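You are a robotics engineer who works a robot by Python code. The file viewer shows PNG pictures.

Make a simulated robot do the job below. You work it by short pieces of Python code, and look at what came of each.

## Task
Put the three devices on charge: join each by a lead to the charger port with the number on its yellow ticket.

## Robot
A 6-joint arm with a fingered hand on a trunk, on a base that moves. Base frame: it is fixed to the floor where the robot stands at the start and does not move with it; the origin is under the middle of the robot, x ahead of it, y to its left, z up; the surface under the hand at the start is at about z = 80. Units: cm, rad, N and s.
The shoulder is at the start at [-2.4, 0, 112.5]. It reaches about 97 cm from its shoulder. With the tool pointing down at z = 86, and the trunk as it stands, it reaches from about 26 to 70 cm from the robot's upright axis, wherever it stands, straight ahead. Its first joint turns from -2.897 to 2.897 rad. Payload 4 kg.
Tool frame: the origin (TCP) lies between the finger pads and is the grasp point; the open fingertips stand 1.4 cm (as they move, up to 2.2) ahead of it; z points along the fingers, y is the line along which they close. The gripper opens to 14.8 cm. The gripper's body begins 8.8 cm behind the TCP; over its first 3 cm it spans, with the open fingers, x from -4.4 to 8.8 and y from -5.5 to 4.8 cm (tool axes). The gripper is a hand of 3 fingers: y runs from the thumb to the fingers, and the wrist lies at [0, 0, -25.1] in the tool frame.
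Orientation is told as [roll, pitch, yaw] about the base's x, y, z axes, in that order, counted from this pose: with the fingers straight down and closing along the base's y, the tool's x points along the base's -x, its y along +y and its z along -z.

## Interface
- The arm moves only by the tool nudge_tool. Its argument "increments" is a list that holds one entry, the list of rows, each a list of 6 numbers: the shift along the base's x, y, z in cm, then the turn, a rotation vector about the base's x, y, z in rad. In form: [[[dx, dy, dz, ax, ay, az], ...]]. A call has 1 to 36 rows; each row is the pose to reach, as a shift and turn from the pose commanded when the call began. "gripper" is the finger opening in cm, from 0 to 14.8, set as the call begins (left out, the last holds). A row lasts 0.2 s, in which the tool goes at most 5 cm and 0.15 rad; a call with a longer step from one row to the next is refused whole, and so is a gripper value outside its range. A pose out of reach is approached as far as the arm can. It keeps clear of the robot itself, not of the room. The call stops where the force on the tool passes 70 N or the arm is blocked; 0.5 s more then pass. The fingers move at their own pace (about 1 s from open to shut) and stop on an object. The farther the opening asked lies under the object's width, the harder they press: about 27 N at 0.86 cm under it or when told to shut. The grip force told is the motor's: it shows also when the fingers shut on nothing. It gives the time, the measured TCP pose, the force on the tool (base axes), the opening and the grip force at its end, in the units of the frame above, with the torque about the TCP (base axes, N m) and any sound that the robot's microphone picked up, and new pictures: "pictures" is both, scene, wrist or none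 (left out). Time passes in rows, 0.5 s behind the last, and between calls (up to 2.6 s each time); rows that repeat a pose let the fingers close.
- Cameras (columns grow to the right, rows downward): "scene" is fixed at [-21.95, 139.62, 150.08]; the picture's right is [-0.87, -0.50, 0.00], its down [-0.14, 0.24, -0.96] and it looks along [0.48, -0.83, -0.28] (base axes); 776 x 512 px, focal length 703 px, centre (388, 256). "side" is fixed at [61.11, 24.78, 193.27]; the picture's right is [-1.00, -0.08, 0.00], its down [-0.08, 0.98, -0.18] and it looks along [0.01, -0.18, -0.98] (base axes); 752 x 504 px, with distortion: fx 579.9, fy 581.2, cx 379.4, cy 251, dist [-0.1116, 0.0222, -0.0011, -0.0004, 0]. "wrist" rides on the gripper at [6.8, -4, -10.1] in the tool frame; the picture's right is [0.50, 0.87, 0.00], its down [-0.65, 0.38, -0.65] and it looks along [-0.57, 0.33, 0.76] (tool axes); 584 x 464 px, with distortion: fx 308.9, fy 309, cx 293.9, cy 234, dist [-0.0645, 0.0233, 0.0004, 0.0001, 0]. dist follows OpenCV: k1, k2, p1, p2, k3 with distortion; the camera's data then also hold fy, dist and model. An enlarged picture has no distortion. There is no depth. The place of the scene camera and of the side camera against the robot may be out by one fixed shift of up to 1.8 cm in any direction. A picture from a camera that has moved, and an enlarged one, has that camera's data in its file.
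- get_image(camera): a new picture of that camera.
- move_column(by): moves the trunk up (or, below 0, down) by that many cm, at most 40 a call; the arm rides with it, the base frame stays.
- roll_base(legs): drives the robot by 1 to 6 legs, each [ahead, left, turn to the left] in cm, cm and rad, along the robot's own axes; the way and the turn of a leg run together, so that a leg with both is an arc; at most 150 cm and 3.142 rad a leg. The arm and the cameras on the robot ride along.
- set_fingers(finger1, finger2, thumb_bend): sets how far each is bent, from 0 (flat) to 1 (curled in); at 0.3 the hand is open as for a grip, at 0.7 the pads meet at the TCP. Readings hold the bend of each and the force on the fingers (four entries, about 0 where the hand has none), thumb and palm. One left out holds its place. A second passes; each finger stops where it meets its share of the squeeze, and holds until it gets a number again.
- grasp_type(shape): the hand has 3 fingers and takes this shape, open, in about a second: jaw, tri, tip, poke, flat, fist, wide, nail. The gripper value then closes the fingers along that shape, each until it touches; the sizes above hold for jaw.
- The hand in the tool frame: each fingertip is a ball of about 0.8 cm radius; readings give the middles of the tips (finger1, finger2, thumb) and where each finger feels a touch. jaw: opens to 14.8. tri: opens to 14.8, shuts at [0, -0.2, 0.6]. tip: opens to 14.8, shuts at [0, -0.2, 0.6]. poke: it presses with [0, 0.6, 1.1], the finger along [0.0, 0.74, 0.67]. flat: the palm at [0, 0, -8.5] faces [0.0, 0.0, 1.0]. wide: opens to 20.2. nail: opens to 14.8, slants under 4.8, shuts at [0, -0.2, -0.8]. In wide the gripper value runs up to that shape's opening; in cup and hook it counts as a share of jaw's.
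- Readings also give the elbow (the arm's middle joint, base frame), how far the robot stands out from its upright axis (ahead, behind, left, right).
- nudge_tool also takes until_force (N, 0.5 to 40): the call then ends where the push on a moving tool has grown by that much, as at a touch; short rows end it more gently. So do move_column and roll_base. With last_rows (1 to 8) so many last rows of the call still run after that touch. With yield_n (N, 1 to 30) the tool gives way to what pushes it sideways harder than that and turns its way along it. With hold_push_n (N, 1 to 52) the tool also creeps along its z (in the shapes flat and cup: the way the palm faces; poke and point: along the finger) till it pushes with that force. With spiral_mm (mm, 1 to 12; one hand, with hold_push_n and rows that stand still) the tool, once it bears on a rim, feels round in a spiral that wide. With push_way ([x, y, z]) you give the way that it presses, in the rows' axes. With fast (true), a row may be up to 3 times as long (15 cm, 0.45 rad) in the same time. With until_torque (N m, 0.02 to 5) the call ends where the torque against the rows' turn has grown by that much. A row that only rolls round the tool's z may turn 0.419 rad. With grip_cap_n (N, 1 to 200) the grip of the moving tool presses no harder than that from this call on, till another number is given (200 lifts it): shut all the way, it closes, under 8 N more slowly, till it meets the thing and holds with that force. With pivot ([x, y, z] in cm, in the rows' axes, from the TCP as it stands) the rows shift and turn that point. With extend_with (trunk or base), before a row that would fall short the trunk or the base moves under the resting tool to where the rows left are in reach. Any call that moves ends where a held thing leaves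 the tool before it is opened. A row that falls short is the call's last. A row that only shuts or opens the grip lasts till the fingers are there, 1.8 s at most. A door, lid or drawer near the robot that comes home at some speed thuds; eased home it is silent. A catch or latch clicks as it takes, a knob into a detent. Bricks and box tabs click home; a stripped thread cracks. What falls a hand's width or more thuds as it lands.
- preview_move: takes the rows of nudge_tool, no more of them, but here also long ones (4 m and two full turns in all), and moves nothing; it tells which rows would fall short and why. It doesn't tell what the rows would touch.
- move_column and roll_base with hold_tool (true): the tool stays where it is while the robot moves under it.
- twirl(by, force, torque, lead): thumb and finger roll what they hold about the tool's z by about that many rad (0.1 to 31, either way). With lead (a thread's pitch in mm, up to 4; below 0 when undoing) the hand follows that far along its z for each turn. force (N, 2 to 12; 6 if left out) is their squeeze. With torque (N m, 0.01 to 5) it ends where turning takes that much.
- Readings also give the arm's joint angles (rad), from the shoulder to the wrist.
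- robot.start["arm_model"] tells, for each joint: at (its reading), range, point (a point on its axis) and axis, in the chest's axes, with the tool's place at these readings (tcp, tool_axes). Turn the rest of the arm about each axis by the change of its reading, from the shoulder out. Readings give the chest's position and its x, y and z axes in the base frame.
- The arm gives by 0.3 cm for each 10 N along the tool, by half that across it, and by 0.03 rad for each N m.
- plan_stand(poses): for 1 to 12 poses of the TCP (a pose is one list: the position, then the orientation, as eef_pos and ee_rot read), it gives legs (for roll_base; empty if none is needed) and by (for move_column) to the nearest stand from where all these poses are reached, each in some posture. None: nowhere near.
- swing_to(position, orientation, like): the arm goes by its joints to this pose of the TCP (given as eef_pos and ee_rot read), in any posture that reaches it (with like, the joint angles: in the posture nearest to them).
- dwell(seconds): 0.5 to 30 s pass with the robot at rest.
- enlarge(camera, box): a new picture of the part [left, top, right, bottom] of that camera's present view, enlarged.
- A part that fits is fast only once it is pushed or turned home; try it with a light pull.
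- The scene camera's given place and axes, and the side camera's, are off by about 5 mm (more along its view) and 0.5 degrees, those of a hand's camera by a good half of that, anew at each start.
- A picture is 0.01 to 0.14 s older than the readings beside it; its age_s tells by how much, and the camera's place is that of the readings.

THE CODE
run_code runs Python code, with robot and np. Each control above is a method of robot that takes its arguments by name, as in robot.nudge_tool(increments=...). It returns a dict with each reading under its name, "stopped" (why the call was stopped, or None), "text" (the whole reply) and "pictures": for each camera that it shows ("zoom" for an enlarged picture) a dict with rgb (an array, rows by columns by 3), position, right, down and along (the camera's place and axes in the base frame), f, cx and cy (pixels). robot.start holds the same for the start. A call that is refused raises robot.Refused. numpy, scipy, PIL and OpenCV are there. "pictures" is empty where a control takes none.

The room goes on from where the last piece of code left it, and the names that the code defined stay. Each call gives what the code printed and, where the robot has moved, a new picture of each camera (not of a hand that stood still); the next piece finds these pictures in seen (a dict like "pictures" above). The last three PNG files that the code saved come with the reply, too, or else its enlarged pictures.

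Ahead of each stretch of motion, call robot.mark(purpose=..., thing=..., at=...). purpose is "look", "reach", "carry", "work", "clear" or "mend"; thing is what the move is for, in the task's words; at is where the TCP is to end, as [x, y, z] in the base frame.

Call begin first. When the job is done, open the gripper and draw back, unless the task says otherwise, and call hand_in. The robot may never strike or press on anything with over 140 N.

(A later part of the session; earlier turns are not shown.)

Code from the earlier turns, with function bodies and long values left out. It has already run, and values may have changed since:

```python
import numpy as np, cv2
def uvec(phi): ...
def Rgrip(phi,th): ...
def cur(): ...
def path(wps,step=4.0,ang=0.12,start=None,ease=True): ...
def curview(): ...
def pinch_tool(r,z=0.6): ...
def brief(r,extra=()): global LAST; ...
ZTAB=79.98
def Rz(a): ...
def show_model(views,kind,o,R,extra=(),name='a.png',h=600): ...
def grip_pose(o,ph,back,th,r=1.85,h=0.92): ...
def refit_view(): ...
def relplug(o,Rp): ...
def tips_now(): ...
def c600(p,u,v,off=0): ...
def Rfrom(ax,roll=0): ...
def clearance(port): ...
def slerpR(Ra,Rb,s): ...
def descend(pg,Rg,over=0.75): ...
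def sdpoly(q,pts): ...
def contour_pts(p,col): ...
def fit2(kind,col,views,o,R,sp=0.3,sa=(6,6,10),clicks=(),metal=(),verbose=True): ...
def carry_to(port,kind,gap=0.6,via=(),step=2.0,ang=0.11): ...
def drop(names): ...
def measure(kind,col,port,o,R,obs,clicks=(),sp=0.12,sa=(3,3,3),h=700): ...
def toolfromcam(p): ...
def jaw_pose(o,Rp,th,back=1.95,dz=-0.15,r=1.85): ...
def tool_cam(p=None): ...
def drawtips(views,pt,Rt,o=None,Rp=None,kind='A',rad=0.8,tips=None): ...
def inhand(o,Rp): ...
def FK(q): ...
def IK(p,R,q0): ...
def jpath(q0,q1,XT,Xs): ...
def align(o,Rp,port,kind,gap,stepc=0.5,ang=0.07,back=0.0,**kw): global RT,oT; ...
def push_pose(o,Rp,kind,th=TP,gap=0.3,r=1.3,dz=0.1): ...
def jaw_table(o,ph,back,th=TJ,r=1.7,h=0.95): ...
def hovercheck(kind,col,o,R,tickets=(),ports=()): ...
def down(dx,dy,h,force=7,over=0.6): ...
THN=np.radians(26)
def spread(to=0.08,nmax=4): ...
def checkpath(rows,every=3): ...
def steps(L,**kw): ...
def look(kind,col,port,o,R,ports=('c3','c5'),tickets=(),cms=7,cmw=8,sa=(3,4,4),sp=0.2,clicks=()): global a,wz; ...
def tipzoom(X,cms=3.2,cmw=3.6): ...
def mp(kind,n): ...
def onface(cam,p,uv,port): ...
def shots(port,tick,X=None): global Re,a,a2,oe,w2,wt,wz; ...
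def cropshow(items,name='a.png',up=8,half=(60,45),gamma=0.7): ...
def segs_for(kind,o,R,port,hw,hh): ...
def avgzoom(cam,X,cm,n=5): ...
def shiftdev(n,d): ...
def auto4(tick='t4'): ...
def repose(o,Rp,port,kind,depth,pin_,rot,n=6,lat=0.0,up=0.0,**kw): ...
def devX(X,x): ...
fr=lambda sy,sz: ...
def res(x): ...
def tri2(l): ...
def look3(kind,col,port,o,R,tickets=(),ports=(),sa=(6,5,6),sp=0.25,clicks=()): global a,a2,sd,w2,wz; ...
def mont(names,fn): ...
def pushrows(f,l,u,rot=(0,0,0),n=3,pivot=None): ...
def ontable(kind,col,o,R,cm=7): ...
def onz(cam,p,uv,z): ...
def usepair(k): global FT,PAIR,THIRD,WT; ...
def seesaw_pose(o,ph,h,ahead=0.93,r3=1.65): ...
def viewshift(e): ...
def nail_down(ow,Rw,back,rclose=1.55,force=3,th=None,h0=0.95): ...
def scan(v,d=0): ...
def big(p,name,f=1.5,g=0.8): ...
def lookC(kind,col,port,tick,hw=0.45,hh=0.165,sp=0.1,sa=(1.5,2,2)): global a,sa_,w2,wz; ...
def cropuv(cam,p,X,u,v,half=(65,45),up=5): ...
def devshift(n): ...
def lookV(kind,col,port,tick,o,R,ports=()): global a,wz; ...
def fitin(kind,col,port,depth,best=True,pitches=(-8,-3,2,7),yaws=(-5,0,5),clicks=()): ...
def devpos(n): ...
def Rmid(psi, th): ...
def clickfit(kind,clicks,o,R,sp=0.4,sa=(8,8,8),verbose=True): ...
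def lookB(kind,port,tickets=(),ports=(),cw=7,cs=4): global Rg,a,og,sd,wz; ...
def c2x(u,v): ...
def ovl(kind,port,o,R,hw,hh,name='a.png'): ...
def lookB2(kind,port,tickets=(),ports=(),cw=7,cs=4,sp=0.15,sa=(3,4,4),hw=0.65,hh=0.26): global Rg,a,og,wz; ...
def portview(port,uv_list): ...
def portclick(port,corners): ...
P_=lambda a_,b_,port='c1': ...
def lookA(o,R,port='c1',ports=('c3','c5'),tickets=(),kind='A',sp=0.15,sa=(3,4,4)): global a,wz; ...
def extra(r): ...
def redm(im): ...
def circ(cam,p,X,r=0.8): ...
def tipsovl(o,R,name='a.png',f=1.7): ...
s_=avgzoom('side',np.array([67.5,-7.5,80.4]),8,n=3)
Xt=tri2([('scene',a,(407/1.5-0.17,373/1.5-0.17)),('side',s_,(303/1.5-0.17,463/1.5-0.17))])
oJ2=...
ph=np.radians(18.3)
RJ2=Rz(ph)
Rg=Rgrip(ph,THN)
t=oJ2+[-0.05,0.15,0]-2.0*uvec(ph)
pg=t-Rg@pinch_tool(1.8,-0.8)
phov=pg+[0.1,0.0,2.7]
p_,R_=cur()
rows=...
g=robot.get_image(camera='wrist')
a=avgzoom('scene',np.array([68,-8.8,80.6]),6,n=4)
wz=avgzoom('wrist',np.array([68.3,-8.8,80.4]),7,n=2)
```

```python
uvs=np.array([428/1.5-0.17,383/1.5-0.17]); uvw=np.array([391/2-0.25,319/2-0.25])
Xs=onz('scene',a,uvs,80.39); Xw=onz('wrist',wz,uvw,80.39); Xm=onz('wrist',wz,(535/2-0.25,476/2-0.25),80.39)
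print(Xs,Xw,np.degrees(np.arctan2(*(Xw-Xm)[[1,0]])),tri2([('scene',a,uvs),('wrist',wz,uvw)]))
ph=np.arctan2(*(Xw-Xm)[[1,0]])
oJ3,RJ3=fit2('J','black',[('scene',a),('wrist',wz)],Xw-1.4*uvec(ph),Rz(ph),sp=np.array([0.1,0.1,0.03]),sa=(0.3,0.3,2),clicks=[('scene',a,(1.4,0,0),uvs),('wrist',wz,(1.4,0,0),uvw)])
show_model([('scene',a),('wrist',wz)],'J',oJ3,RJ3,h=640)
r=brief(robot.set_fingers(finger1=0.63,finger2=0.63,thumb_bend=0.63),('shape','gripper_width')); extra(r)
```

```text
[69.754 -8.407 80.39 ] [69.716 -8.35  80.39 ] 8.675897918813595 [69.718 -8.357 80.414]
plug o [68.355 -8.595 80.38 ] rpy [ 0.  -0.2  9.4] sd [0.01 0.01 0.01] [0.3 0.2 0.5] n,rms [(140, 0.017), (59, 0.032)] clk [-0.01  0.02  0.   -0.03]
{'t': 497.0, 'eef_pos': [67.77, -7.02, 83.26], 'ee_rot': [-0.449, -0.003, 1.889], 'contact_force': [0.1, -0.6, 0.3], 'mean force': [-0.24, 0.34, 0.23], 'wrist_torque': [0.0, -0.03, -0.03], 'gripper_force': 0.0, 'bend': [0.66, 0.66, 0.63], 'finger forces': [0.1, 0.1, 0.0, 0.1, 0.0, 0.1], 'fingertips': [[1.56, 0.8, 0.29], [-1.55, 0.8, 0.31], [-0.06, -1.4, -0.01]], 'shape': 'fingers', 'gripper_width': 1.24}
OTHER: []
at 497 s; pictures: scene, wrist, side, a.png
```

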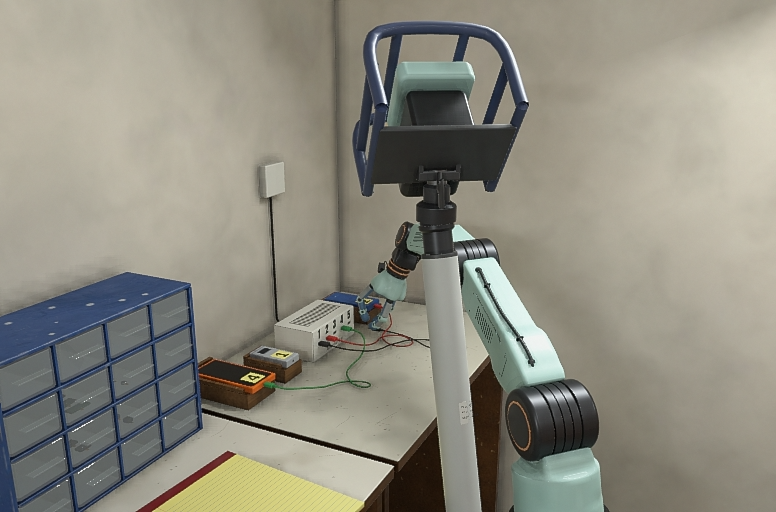

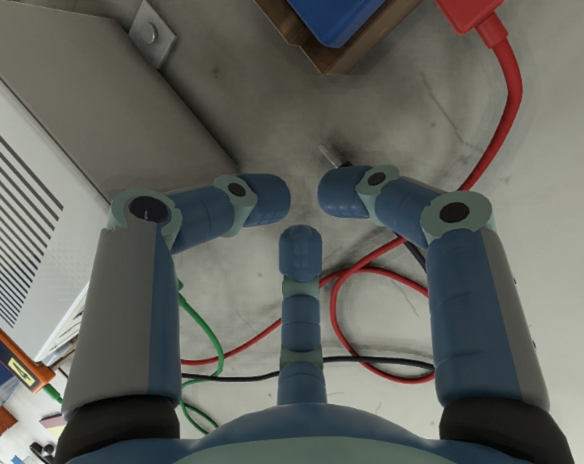

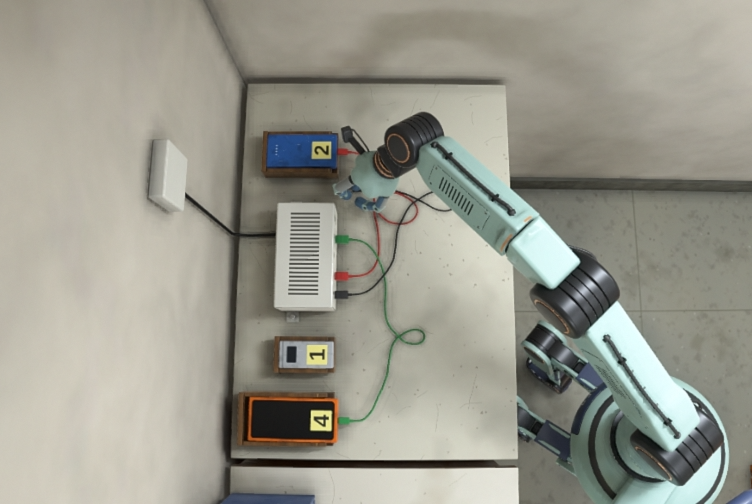

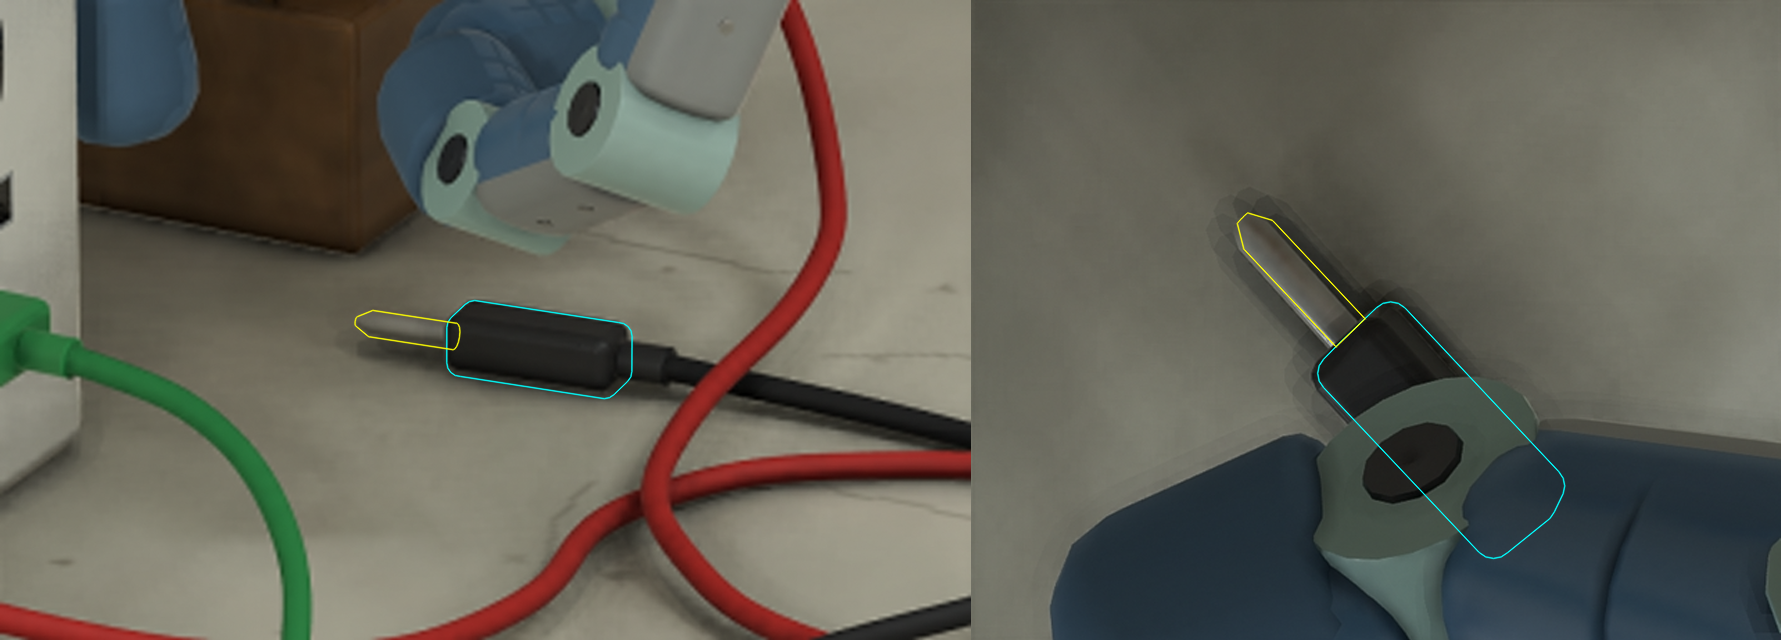

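```python
ph=np.radians(9.1); oJ3=np.array([68.34,-8.57,80.39]); RJ3=Rz(ph); Rg=Rgrip(ph,THN)
t=oJ3-2.0*uvec(ph); t[2]=ZTAB+0.9
pg=t-Rg@pinch_tool(1.8,-0.8)
phov=pg+[0.0,0.0,1.7]
p_,R_=cur()
robot.mark(purpose="reach",thing="black lead's round plug",at=[float(v) for v in pg])
rows=path([((p_+phov)/2+[0,-0.2,0.42],slerpR(R_,Rg,0.65)),(phov,Rg)],step=0.3,ang=0.025,start=(p_,R_)); print(len(rows),phov)
r=brief(robot.nudge_tool(increments=[rows],gripper=2.1),('shape','joint angles','gripper_width')); extra(r)
robot.get_image(camera='wrist'); curview()
wz=avgzoom('wrist',oJ3+[-0.5,0,0],7,n=2); a=avgzoom('scene',oJ3+[-1.0,0,1.0],7,n=3)
show_model([('scene',a),('wrist',wz)],'J',oJ3,RJ3,h=640); big(wz,'w.png',2,0.7); inhand(oJ3,RJ3)
```

```text
11 [67.51  -8.703 82.255]
{'t': 499.4, 'eef_pos': [67.62, -8.9, 82.25], 'ee_rot': [-0.453, -0.001, 1.734], 'contact_force': [0.0, -0.1, -0.5], 'wrist_torque': [0.0, 0.01, -0.03], 'gripper_force': 0.0, 'bend': [0.7, 0.7, 0.58], 'finger forces': [0.1, 0.0, 0.0, 0.1, 0.1, 0.0], 'fingertips': [[1.64, 0.87, -0.81], [-1.62, 0.9, -0.79], [-0.01, -1.8, -0.81]], 'shape': 'nail', 'joint angles': [0.18, 0.761, 0.0, 0.84, 0.454, 1.07, 2.061], 'gripper_width': 2.1}
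OTHER: []
tips [[-2.14, -1.86, 2.3], [-2.17, 1.4, 2.27], [0.25, -0.2, 3.47]]
hand rel [  0.1 -26.    0.2]
at 499 s; pictures: scene, wrist, side, a.png, w.png
```

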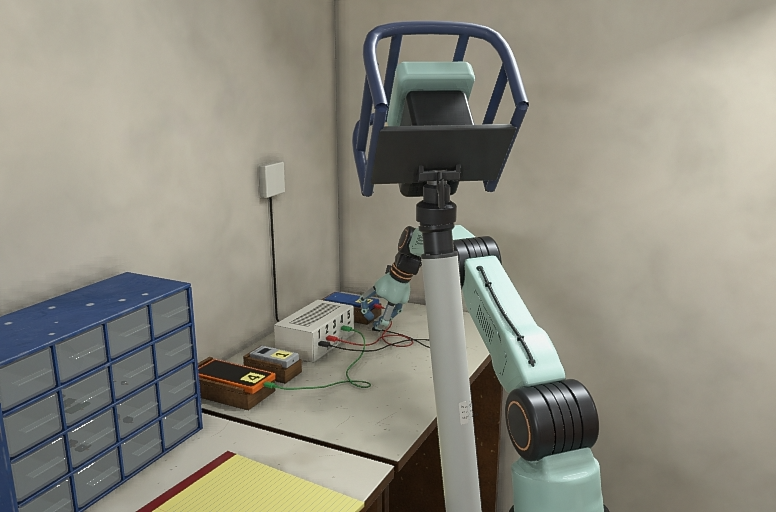

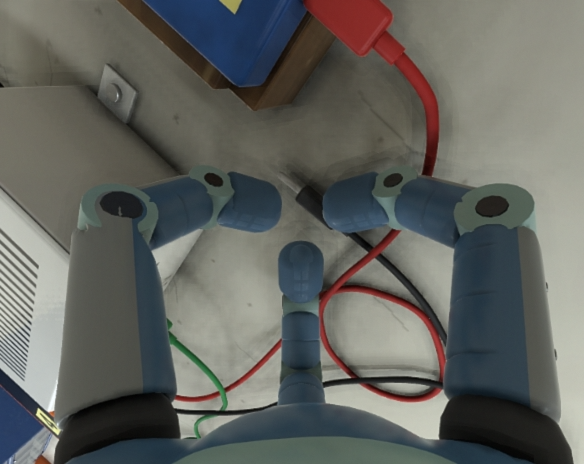

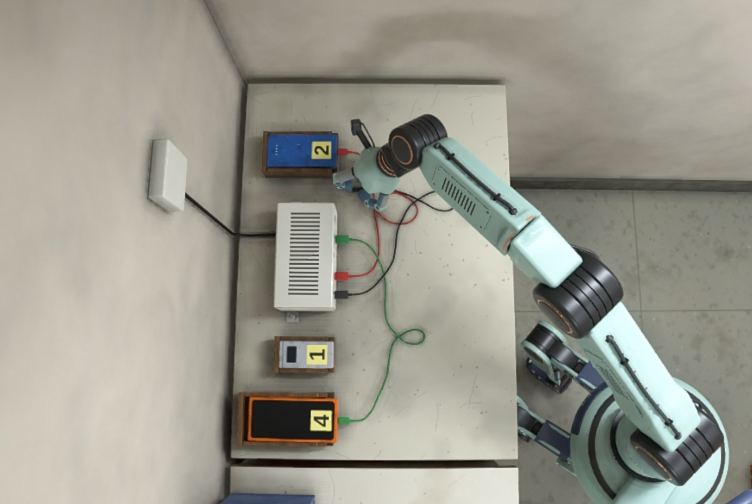

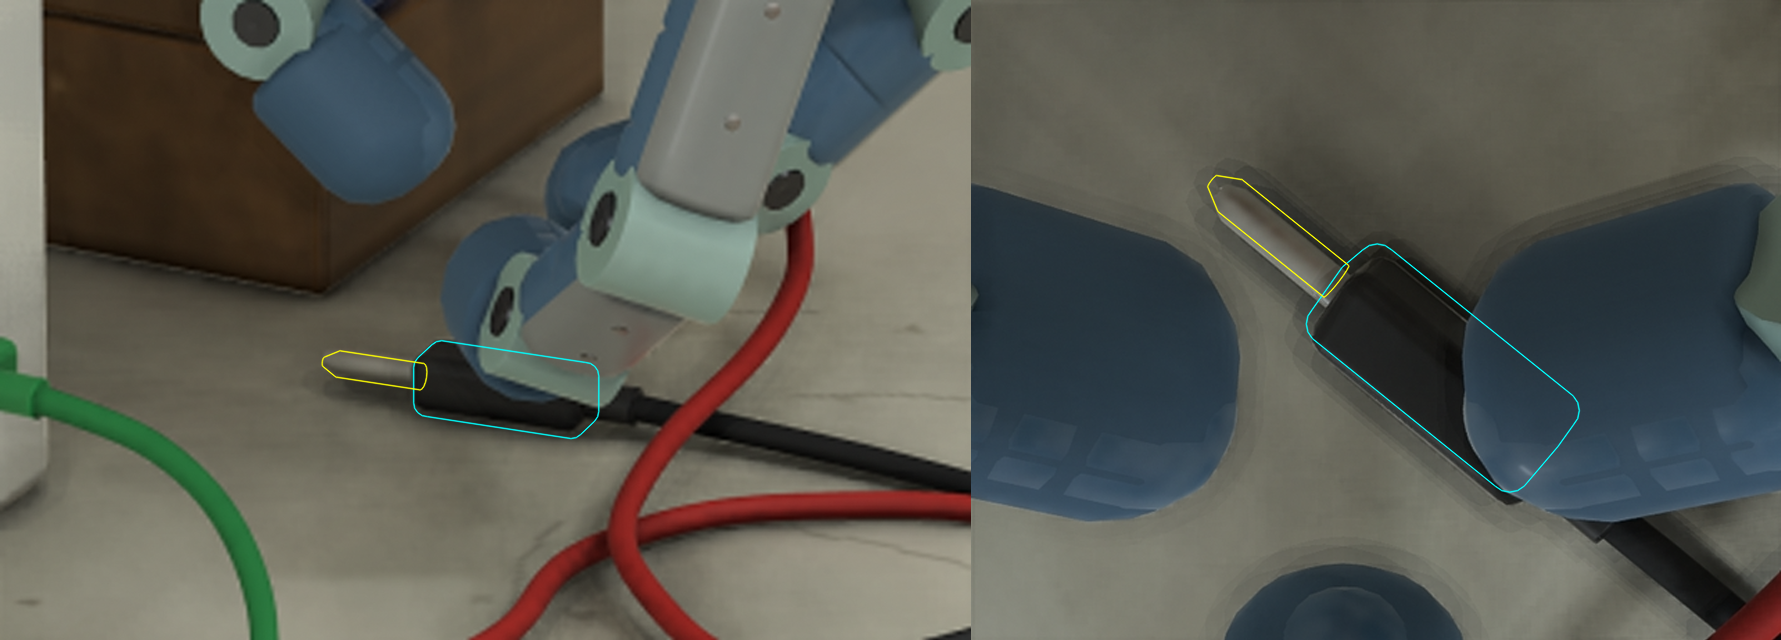

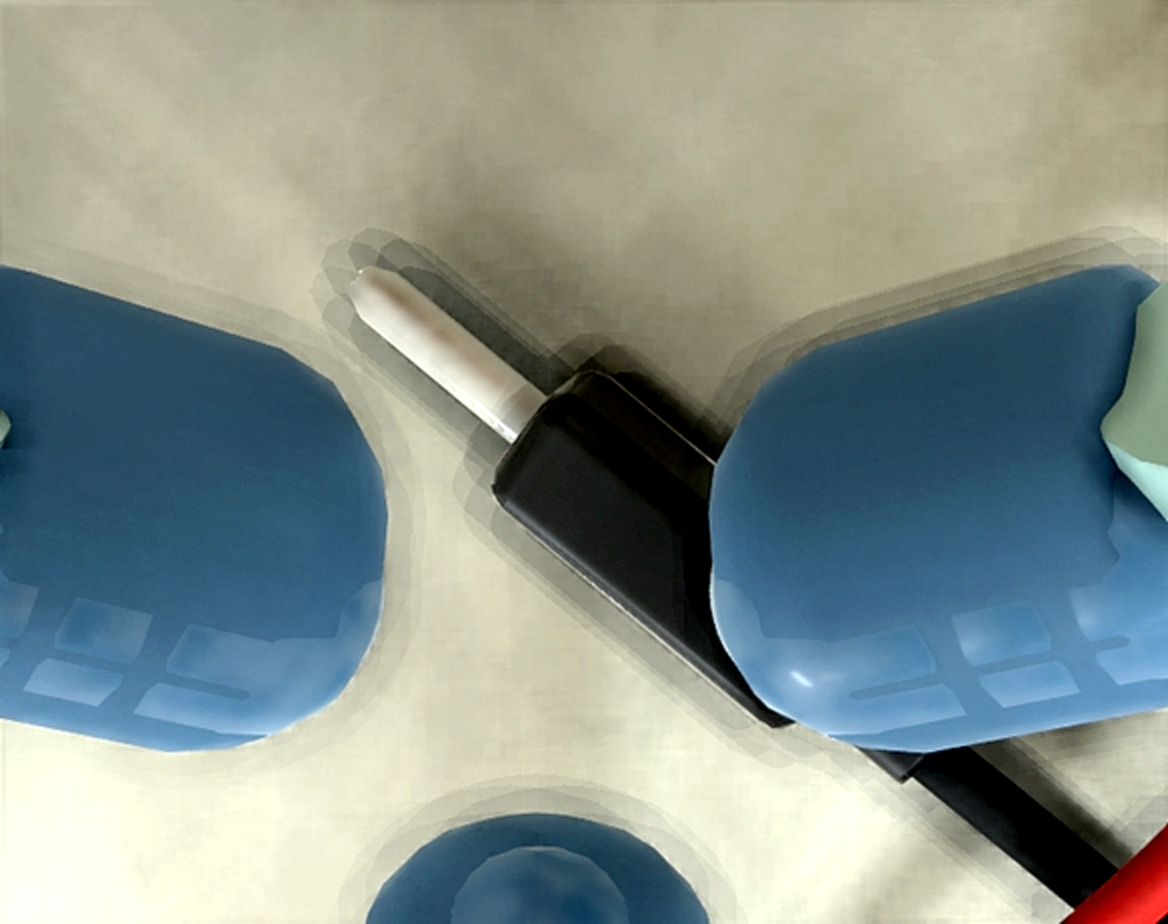

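```python
ow=oJ3+RJ3@[-0.04,0.06,0]; Rw=RJ3
r=nail_down(ow,Rw,back=1.75,rclose=1.34,force=4,th=THN,h0=0.88); extra(r)
robot.get_image(camera='wrist'); curview()
wz=avgzoom('wrist',oJ3+[-1.0,0,0],7,n=2); a=avgzoom('scene',oJ3+[-1.0,0,0.8],6,n=3)
show_model([('scene',a),('wrist',wz)],'J',ow,Rw,h=640); big(a,'s.png',1.5,0.7); inhand(ow,Rw)
```

```text
shift [ 0.088  0.307 -1.816]
{'t': 502.0, 'eef_pos': [67.59, -8.41, 80.59], 'ee_rot': [-0.454, 0.001, 1.726], 'contact_force': [1.2, -1.1, 2.6], 'wrist_torque': [-0.03, 0.05, 0.0], 'gripper_force': 0.1, 'bend': [0.7, 0.7, 0.58], 'finger forces': [1.2, 0.8, 0.0, 0.0, 0.1, 0.1], 'fingertips': [[1.64, 0.87, -0.81], [-1.62, 0.9, -0.79], [-0.01, -1.8, -0.81]], 'touch': [[1.61, 1.54, -0.18], [-1.58, 1.51, -0.06], None], 'stopped': "stopped in row 10: the force on the tool changed by as much as was asked; the commanded pose now lies on the row's line, as far along as the tool got"}
OTHER: [('stopped in row 10', "the force on the tool changed by as much as was asked; the commanded pose now lies on the row's line, as far along as the tool got")]
tips [[-1.92, -1.64, 0.53], [-1.93, 1.62, 0.5], [0.49, 0.0, 1.7]]
touch [[-2.24, -1.61, -0.33], [-2.15, 1.58, -0.43]]
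hand rel [ -0.1 -26.   -0.2]
at 502 s; pictures: scene, wrist, side, a.png, s.png
```

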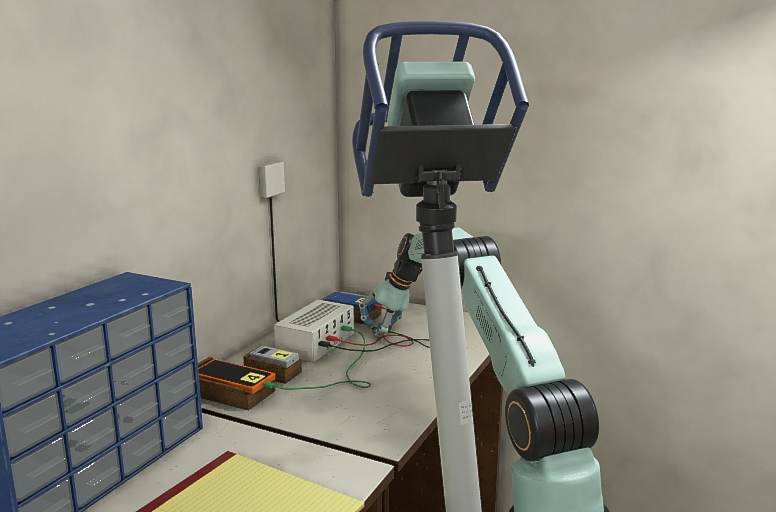

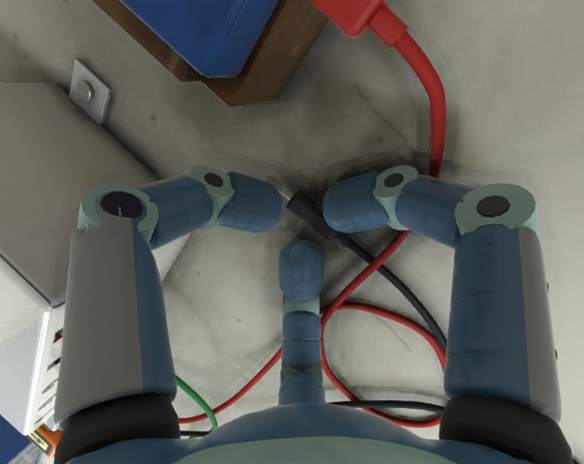

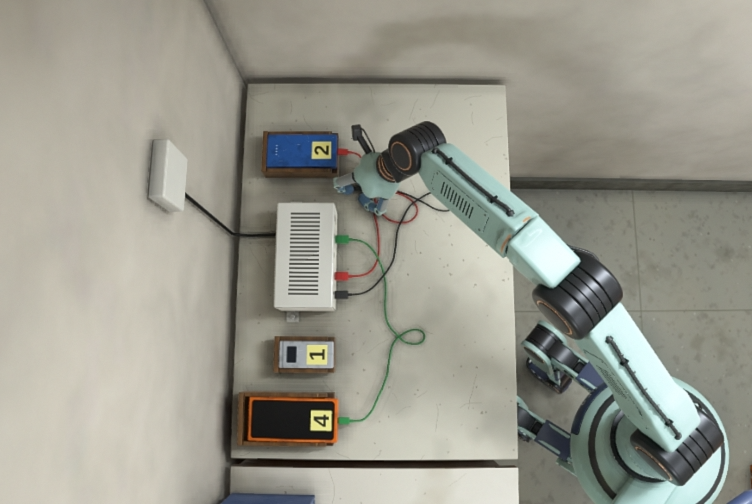

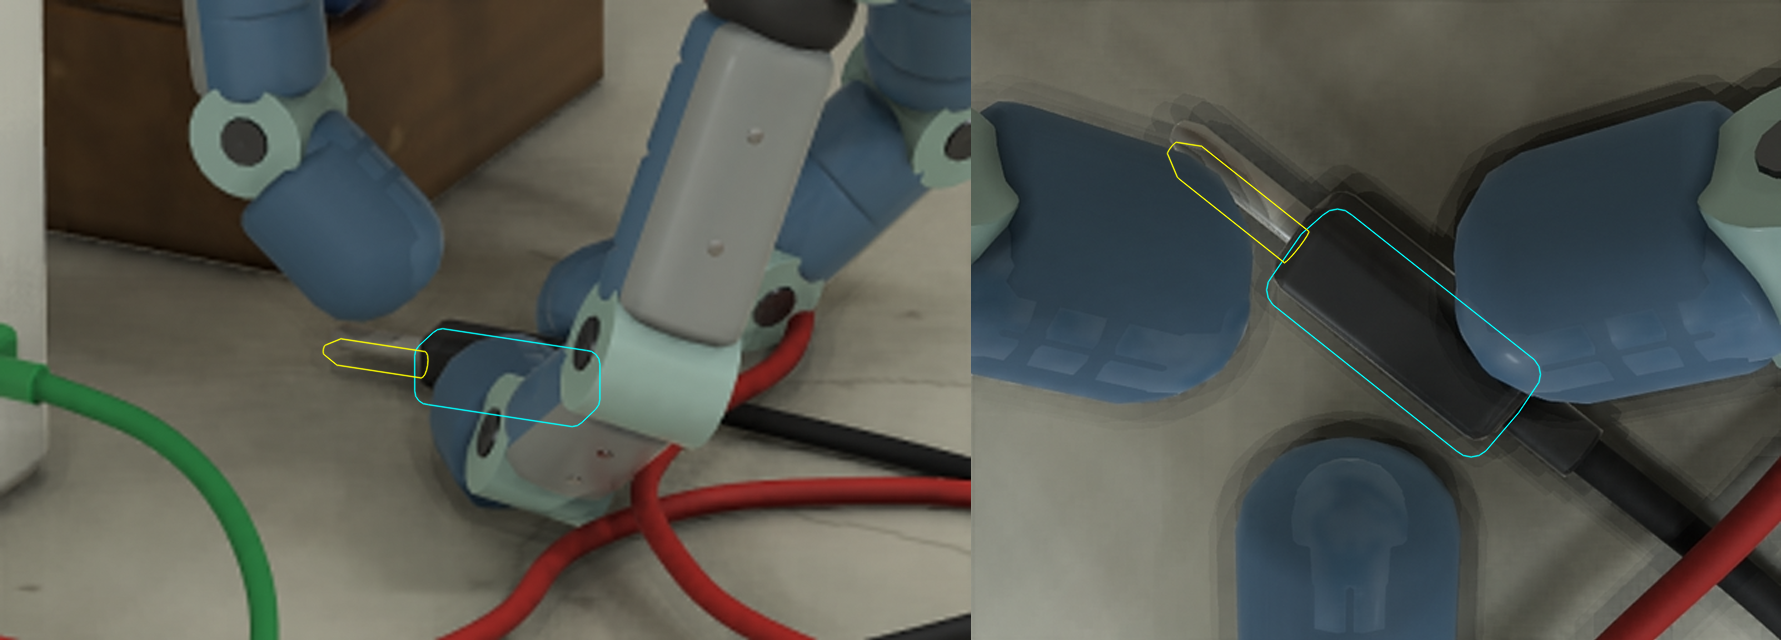

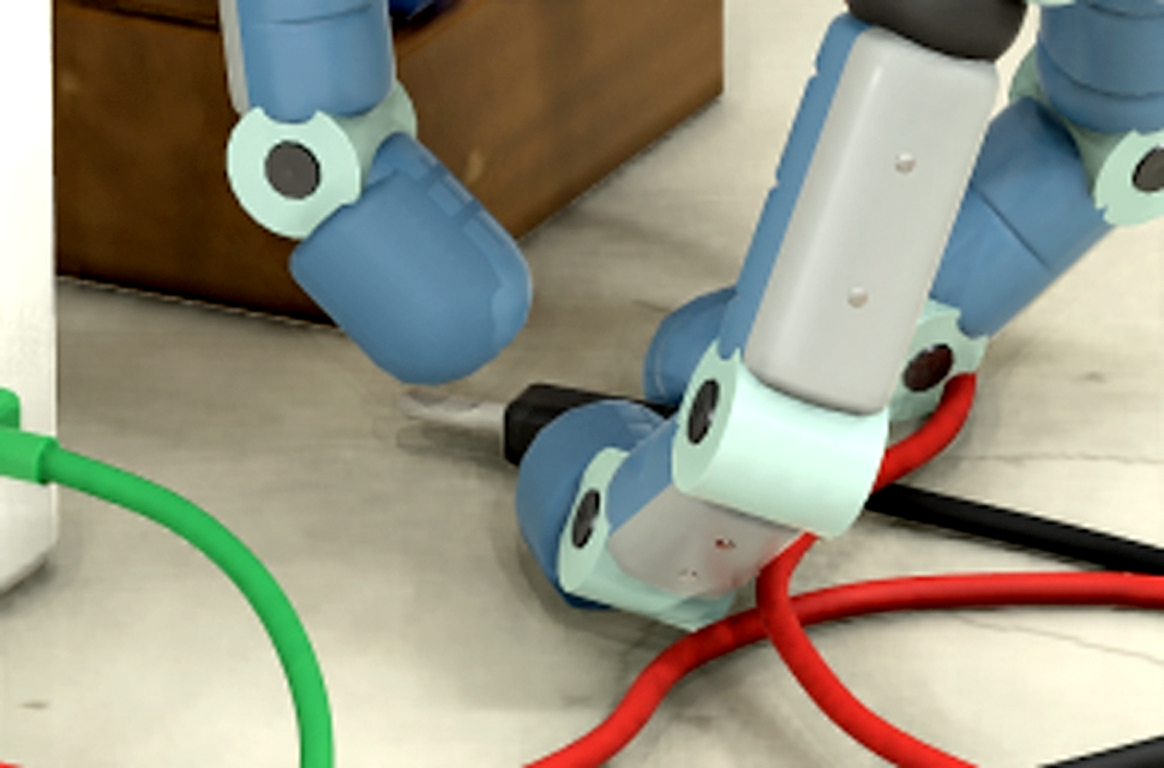

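```python
ow=ow+Rw@[0,-0.13,0]
d=Rw@[0,-0.1,-0.05]
r=brief(robot.nudge_tool(increments=[[[float(v) for v in d]+[0,0,0]]*4],gripper=0.95,grip_cap_n=7,hold_push_n=5.5,push_way=[0,0,-1]),('gripper_width',)); extra(r)
robot.get_image(camera='wrist'); curview()
wz=avgzoom('wrist',oJ3+[-1.0,0,0],7,n=2); a=avgzoom('scene',oJ3+[-1.0,0,0.8],6,n=3)
show_model([('scene',a),('wrist',wz)],'J',ow,Rw,h=640); big(wz,'w.png',2,0.7); inhand(ow,Rw)
```

```text
{'t': 503.3, 'eef_pos': [67.6, -8.61, 80.21], 'ee_rot': [-0.457, 0.001, 1.727], 'contact_force': [-0.4, 0.3, 4.4], 'mean force': [-0.46, -0.31, 2.96], 'wrist_torque': [-0.05, 0.01, -0.02], 'gripper_force': 3.4, 'bend': [0.73, 0.73, 0.62], 'finger forces': [5.4, 4.3, 0.1, 0.0, 3.7, 0.0], 'fingertips': [[1.17, 0.45, -0.88], [-1.08, 0.41, -0.92], [0.08, -1.03, -1.17]], 'touch': [[0.61, 0.55, -0.24], [-0.52, 0.56, -0.37], [-0.04, -0.33, -0.39]], 'gripper_width': 0.97}
OTHER: []
tips [[-1.74, -1.09, 0.56], [-1.71, 1.16, 0.61], [-0.53, -0.0, 1.47]]
touch [[-1.54, -0.53, -0.06], [-1.61, 0.6, 0.05], [-0.82, 0.12, 0.46]]
hand rel [ -0.1 -26.2  -0.1]
at 503 s; pictures: scene, wrist, side, a.png, w.png
```

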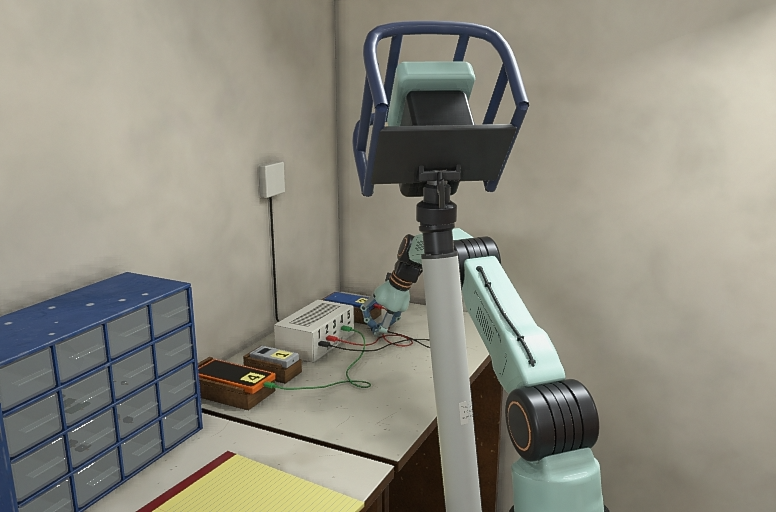

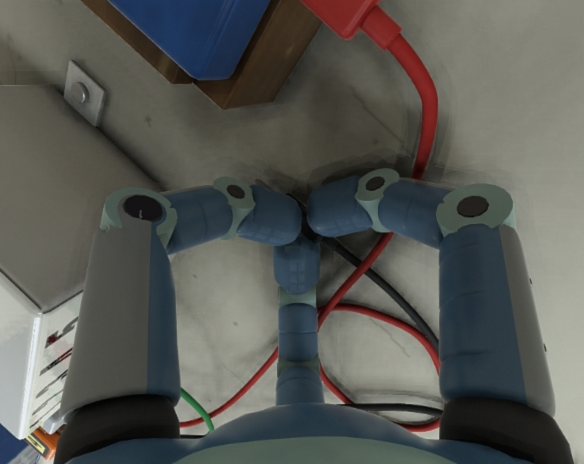

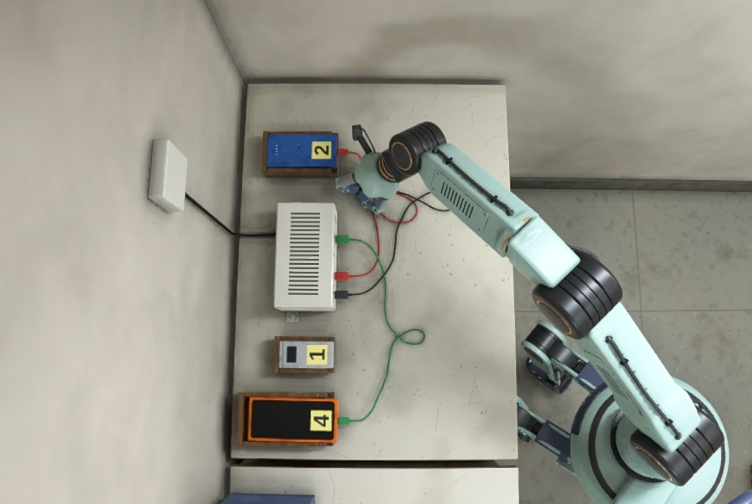

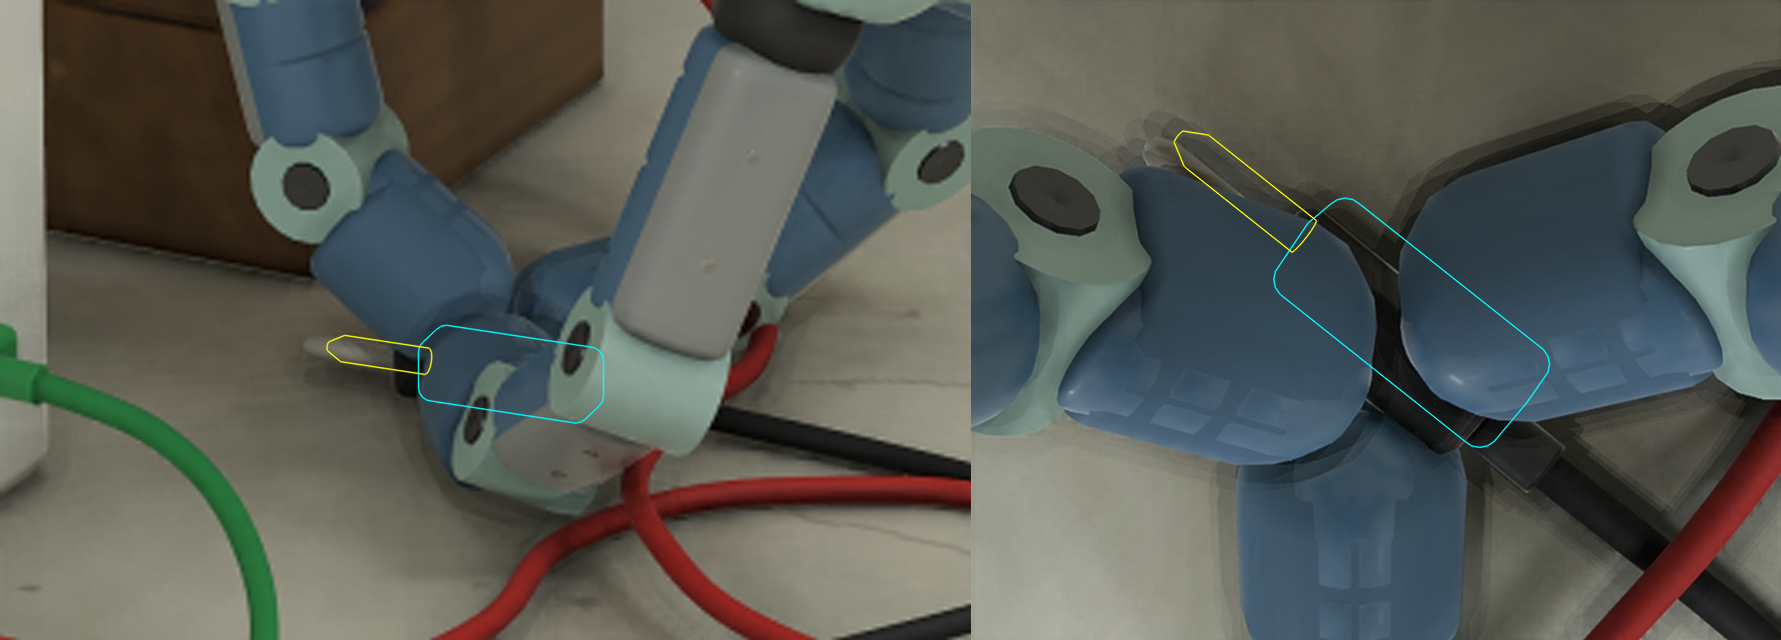

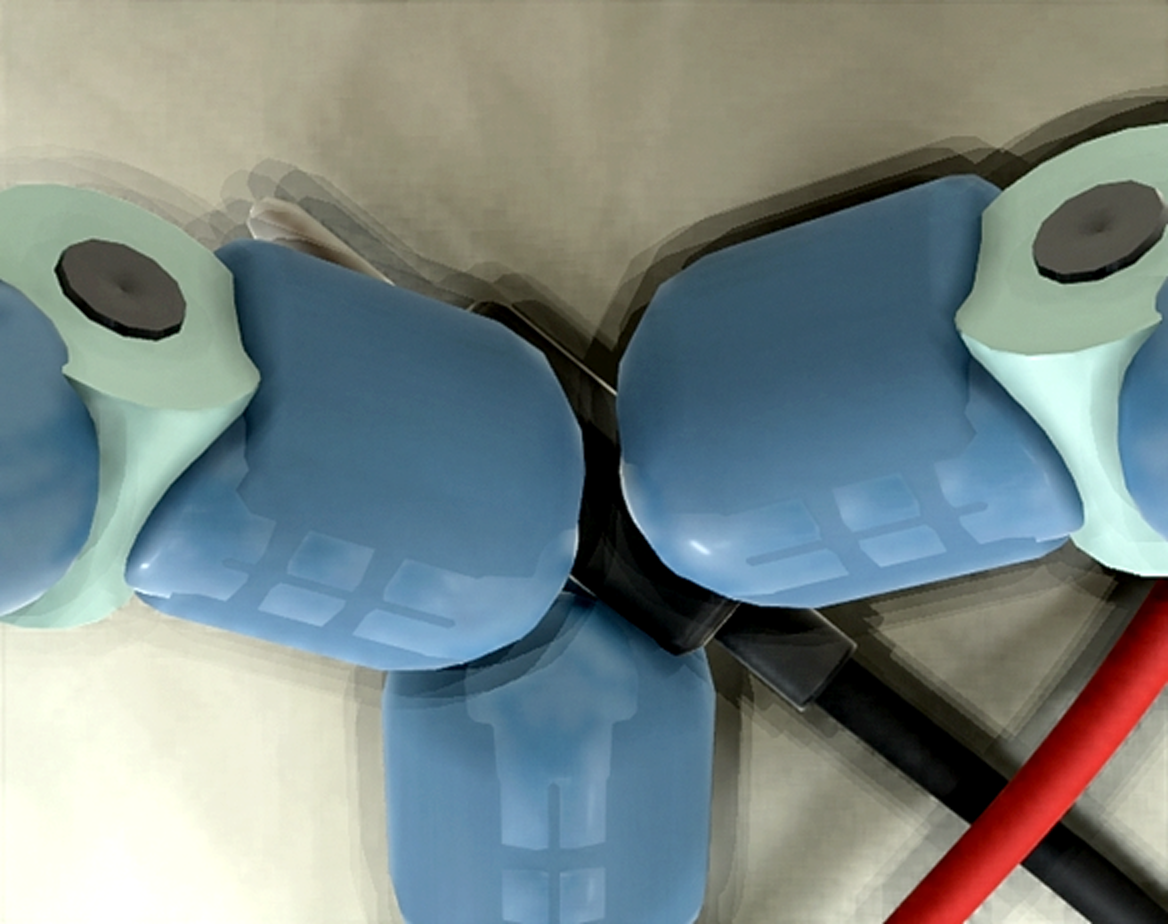

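```python
r=brief(robot.set_fingers(thumb_bend=0.15),('shape',)); extra(r)
r=brief(robot.nudge_tool(increments=[[[0,0,0,0,0,0]]],grip_cap_n=20),('shape',)); extra(r)
robot.get_image(camera='wrist'); curview()
wz=avgzoom('wrist',oJ3+[-0.7,0,0],7,n=2); a=avgzoom('scene',oJ3+[-0.7,0,0.6],6,n=3)
og=ow+Rw@[0.24,0.12,0]; Rg=Rz(ph+np.radians(2.5))
show_model([('scene',a),('wrist',wz)],'J',og,Rg,h=640); big(wz,'w.png',2,0.7); big(a,'s.png',1.5,0.7); inhand(og,Rg)
```

```text
{'t': 504.4, 'eef_pos': [67.59, -8.58, 80.18], 'ee_rot': [-0.453, 0.0, 1.725], 'contact_force': [-1.7, -0.5, 2.8], 'mean force': [-0.78, -0.51, 4.71], 'wrist_torque': [-0.03, 0.01, 0.05], 'gripper_force': 4.2, 'bend': [0.73, 0.73, 0.42], 'finger forces': [4.2, 4.1, 0.0, 0.0, 0.0, 0.0], 'fingertips': [[1.18, 0.45, -0.9], [-1.08, 0.41, -0.92], [0.05, -3.18, -0.1]], 'touch': [[0.71, 0.6, -0.24], [-0.72, 0.54, -0.32], None], 'shape': 'fingers'}
OTHER: []
{'t': 505.1, 'eef_pos': [67.59, -8.58, 80.18], 'ee_rot': [-0.453, 0.0, 1.725], 'contact_force': [-0.9, -1.0, 3.7], 'mean force': [-0.92, -0.27, 3.88], 'wrist_torque': [-0.01, 0.08, 0.04], 'gripper_force': 4.0, 'bend': [0.73, 0.73, 0.35], 'finger forces': [4.2, 4.1, 0.0, 0.1, 0.0, 0.0], 'fingertips': [[1.18, 0.45, -0.9], [-1.08, 0.41, -0.92], [0.06, -6.5, 0.31]], 'touch': [[0.71, 0.56, -0.32], [-0.64, 0.66, -0.38], None], 'shape': 'fingers'}
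OTHER: []
tips [[-2.05, -1.1, 0.54], [-1.92, 1.15, 0.58], [4.77, -0.31, 2.49]]
touch [[-1.87, -0.64, -0.03], [-1.93, 0.71, -0.02]]
hand rel [  0.  -26.   -2.8]
at 505 s; pictures: scene, wrist, side, a.png, w.png, s.png
```

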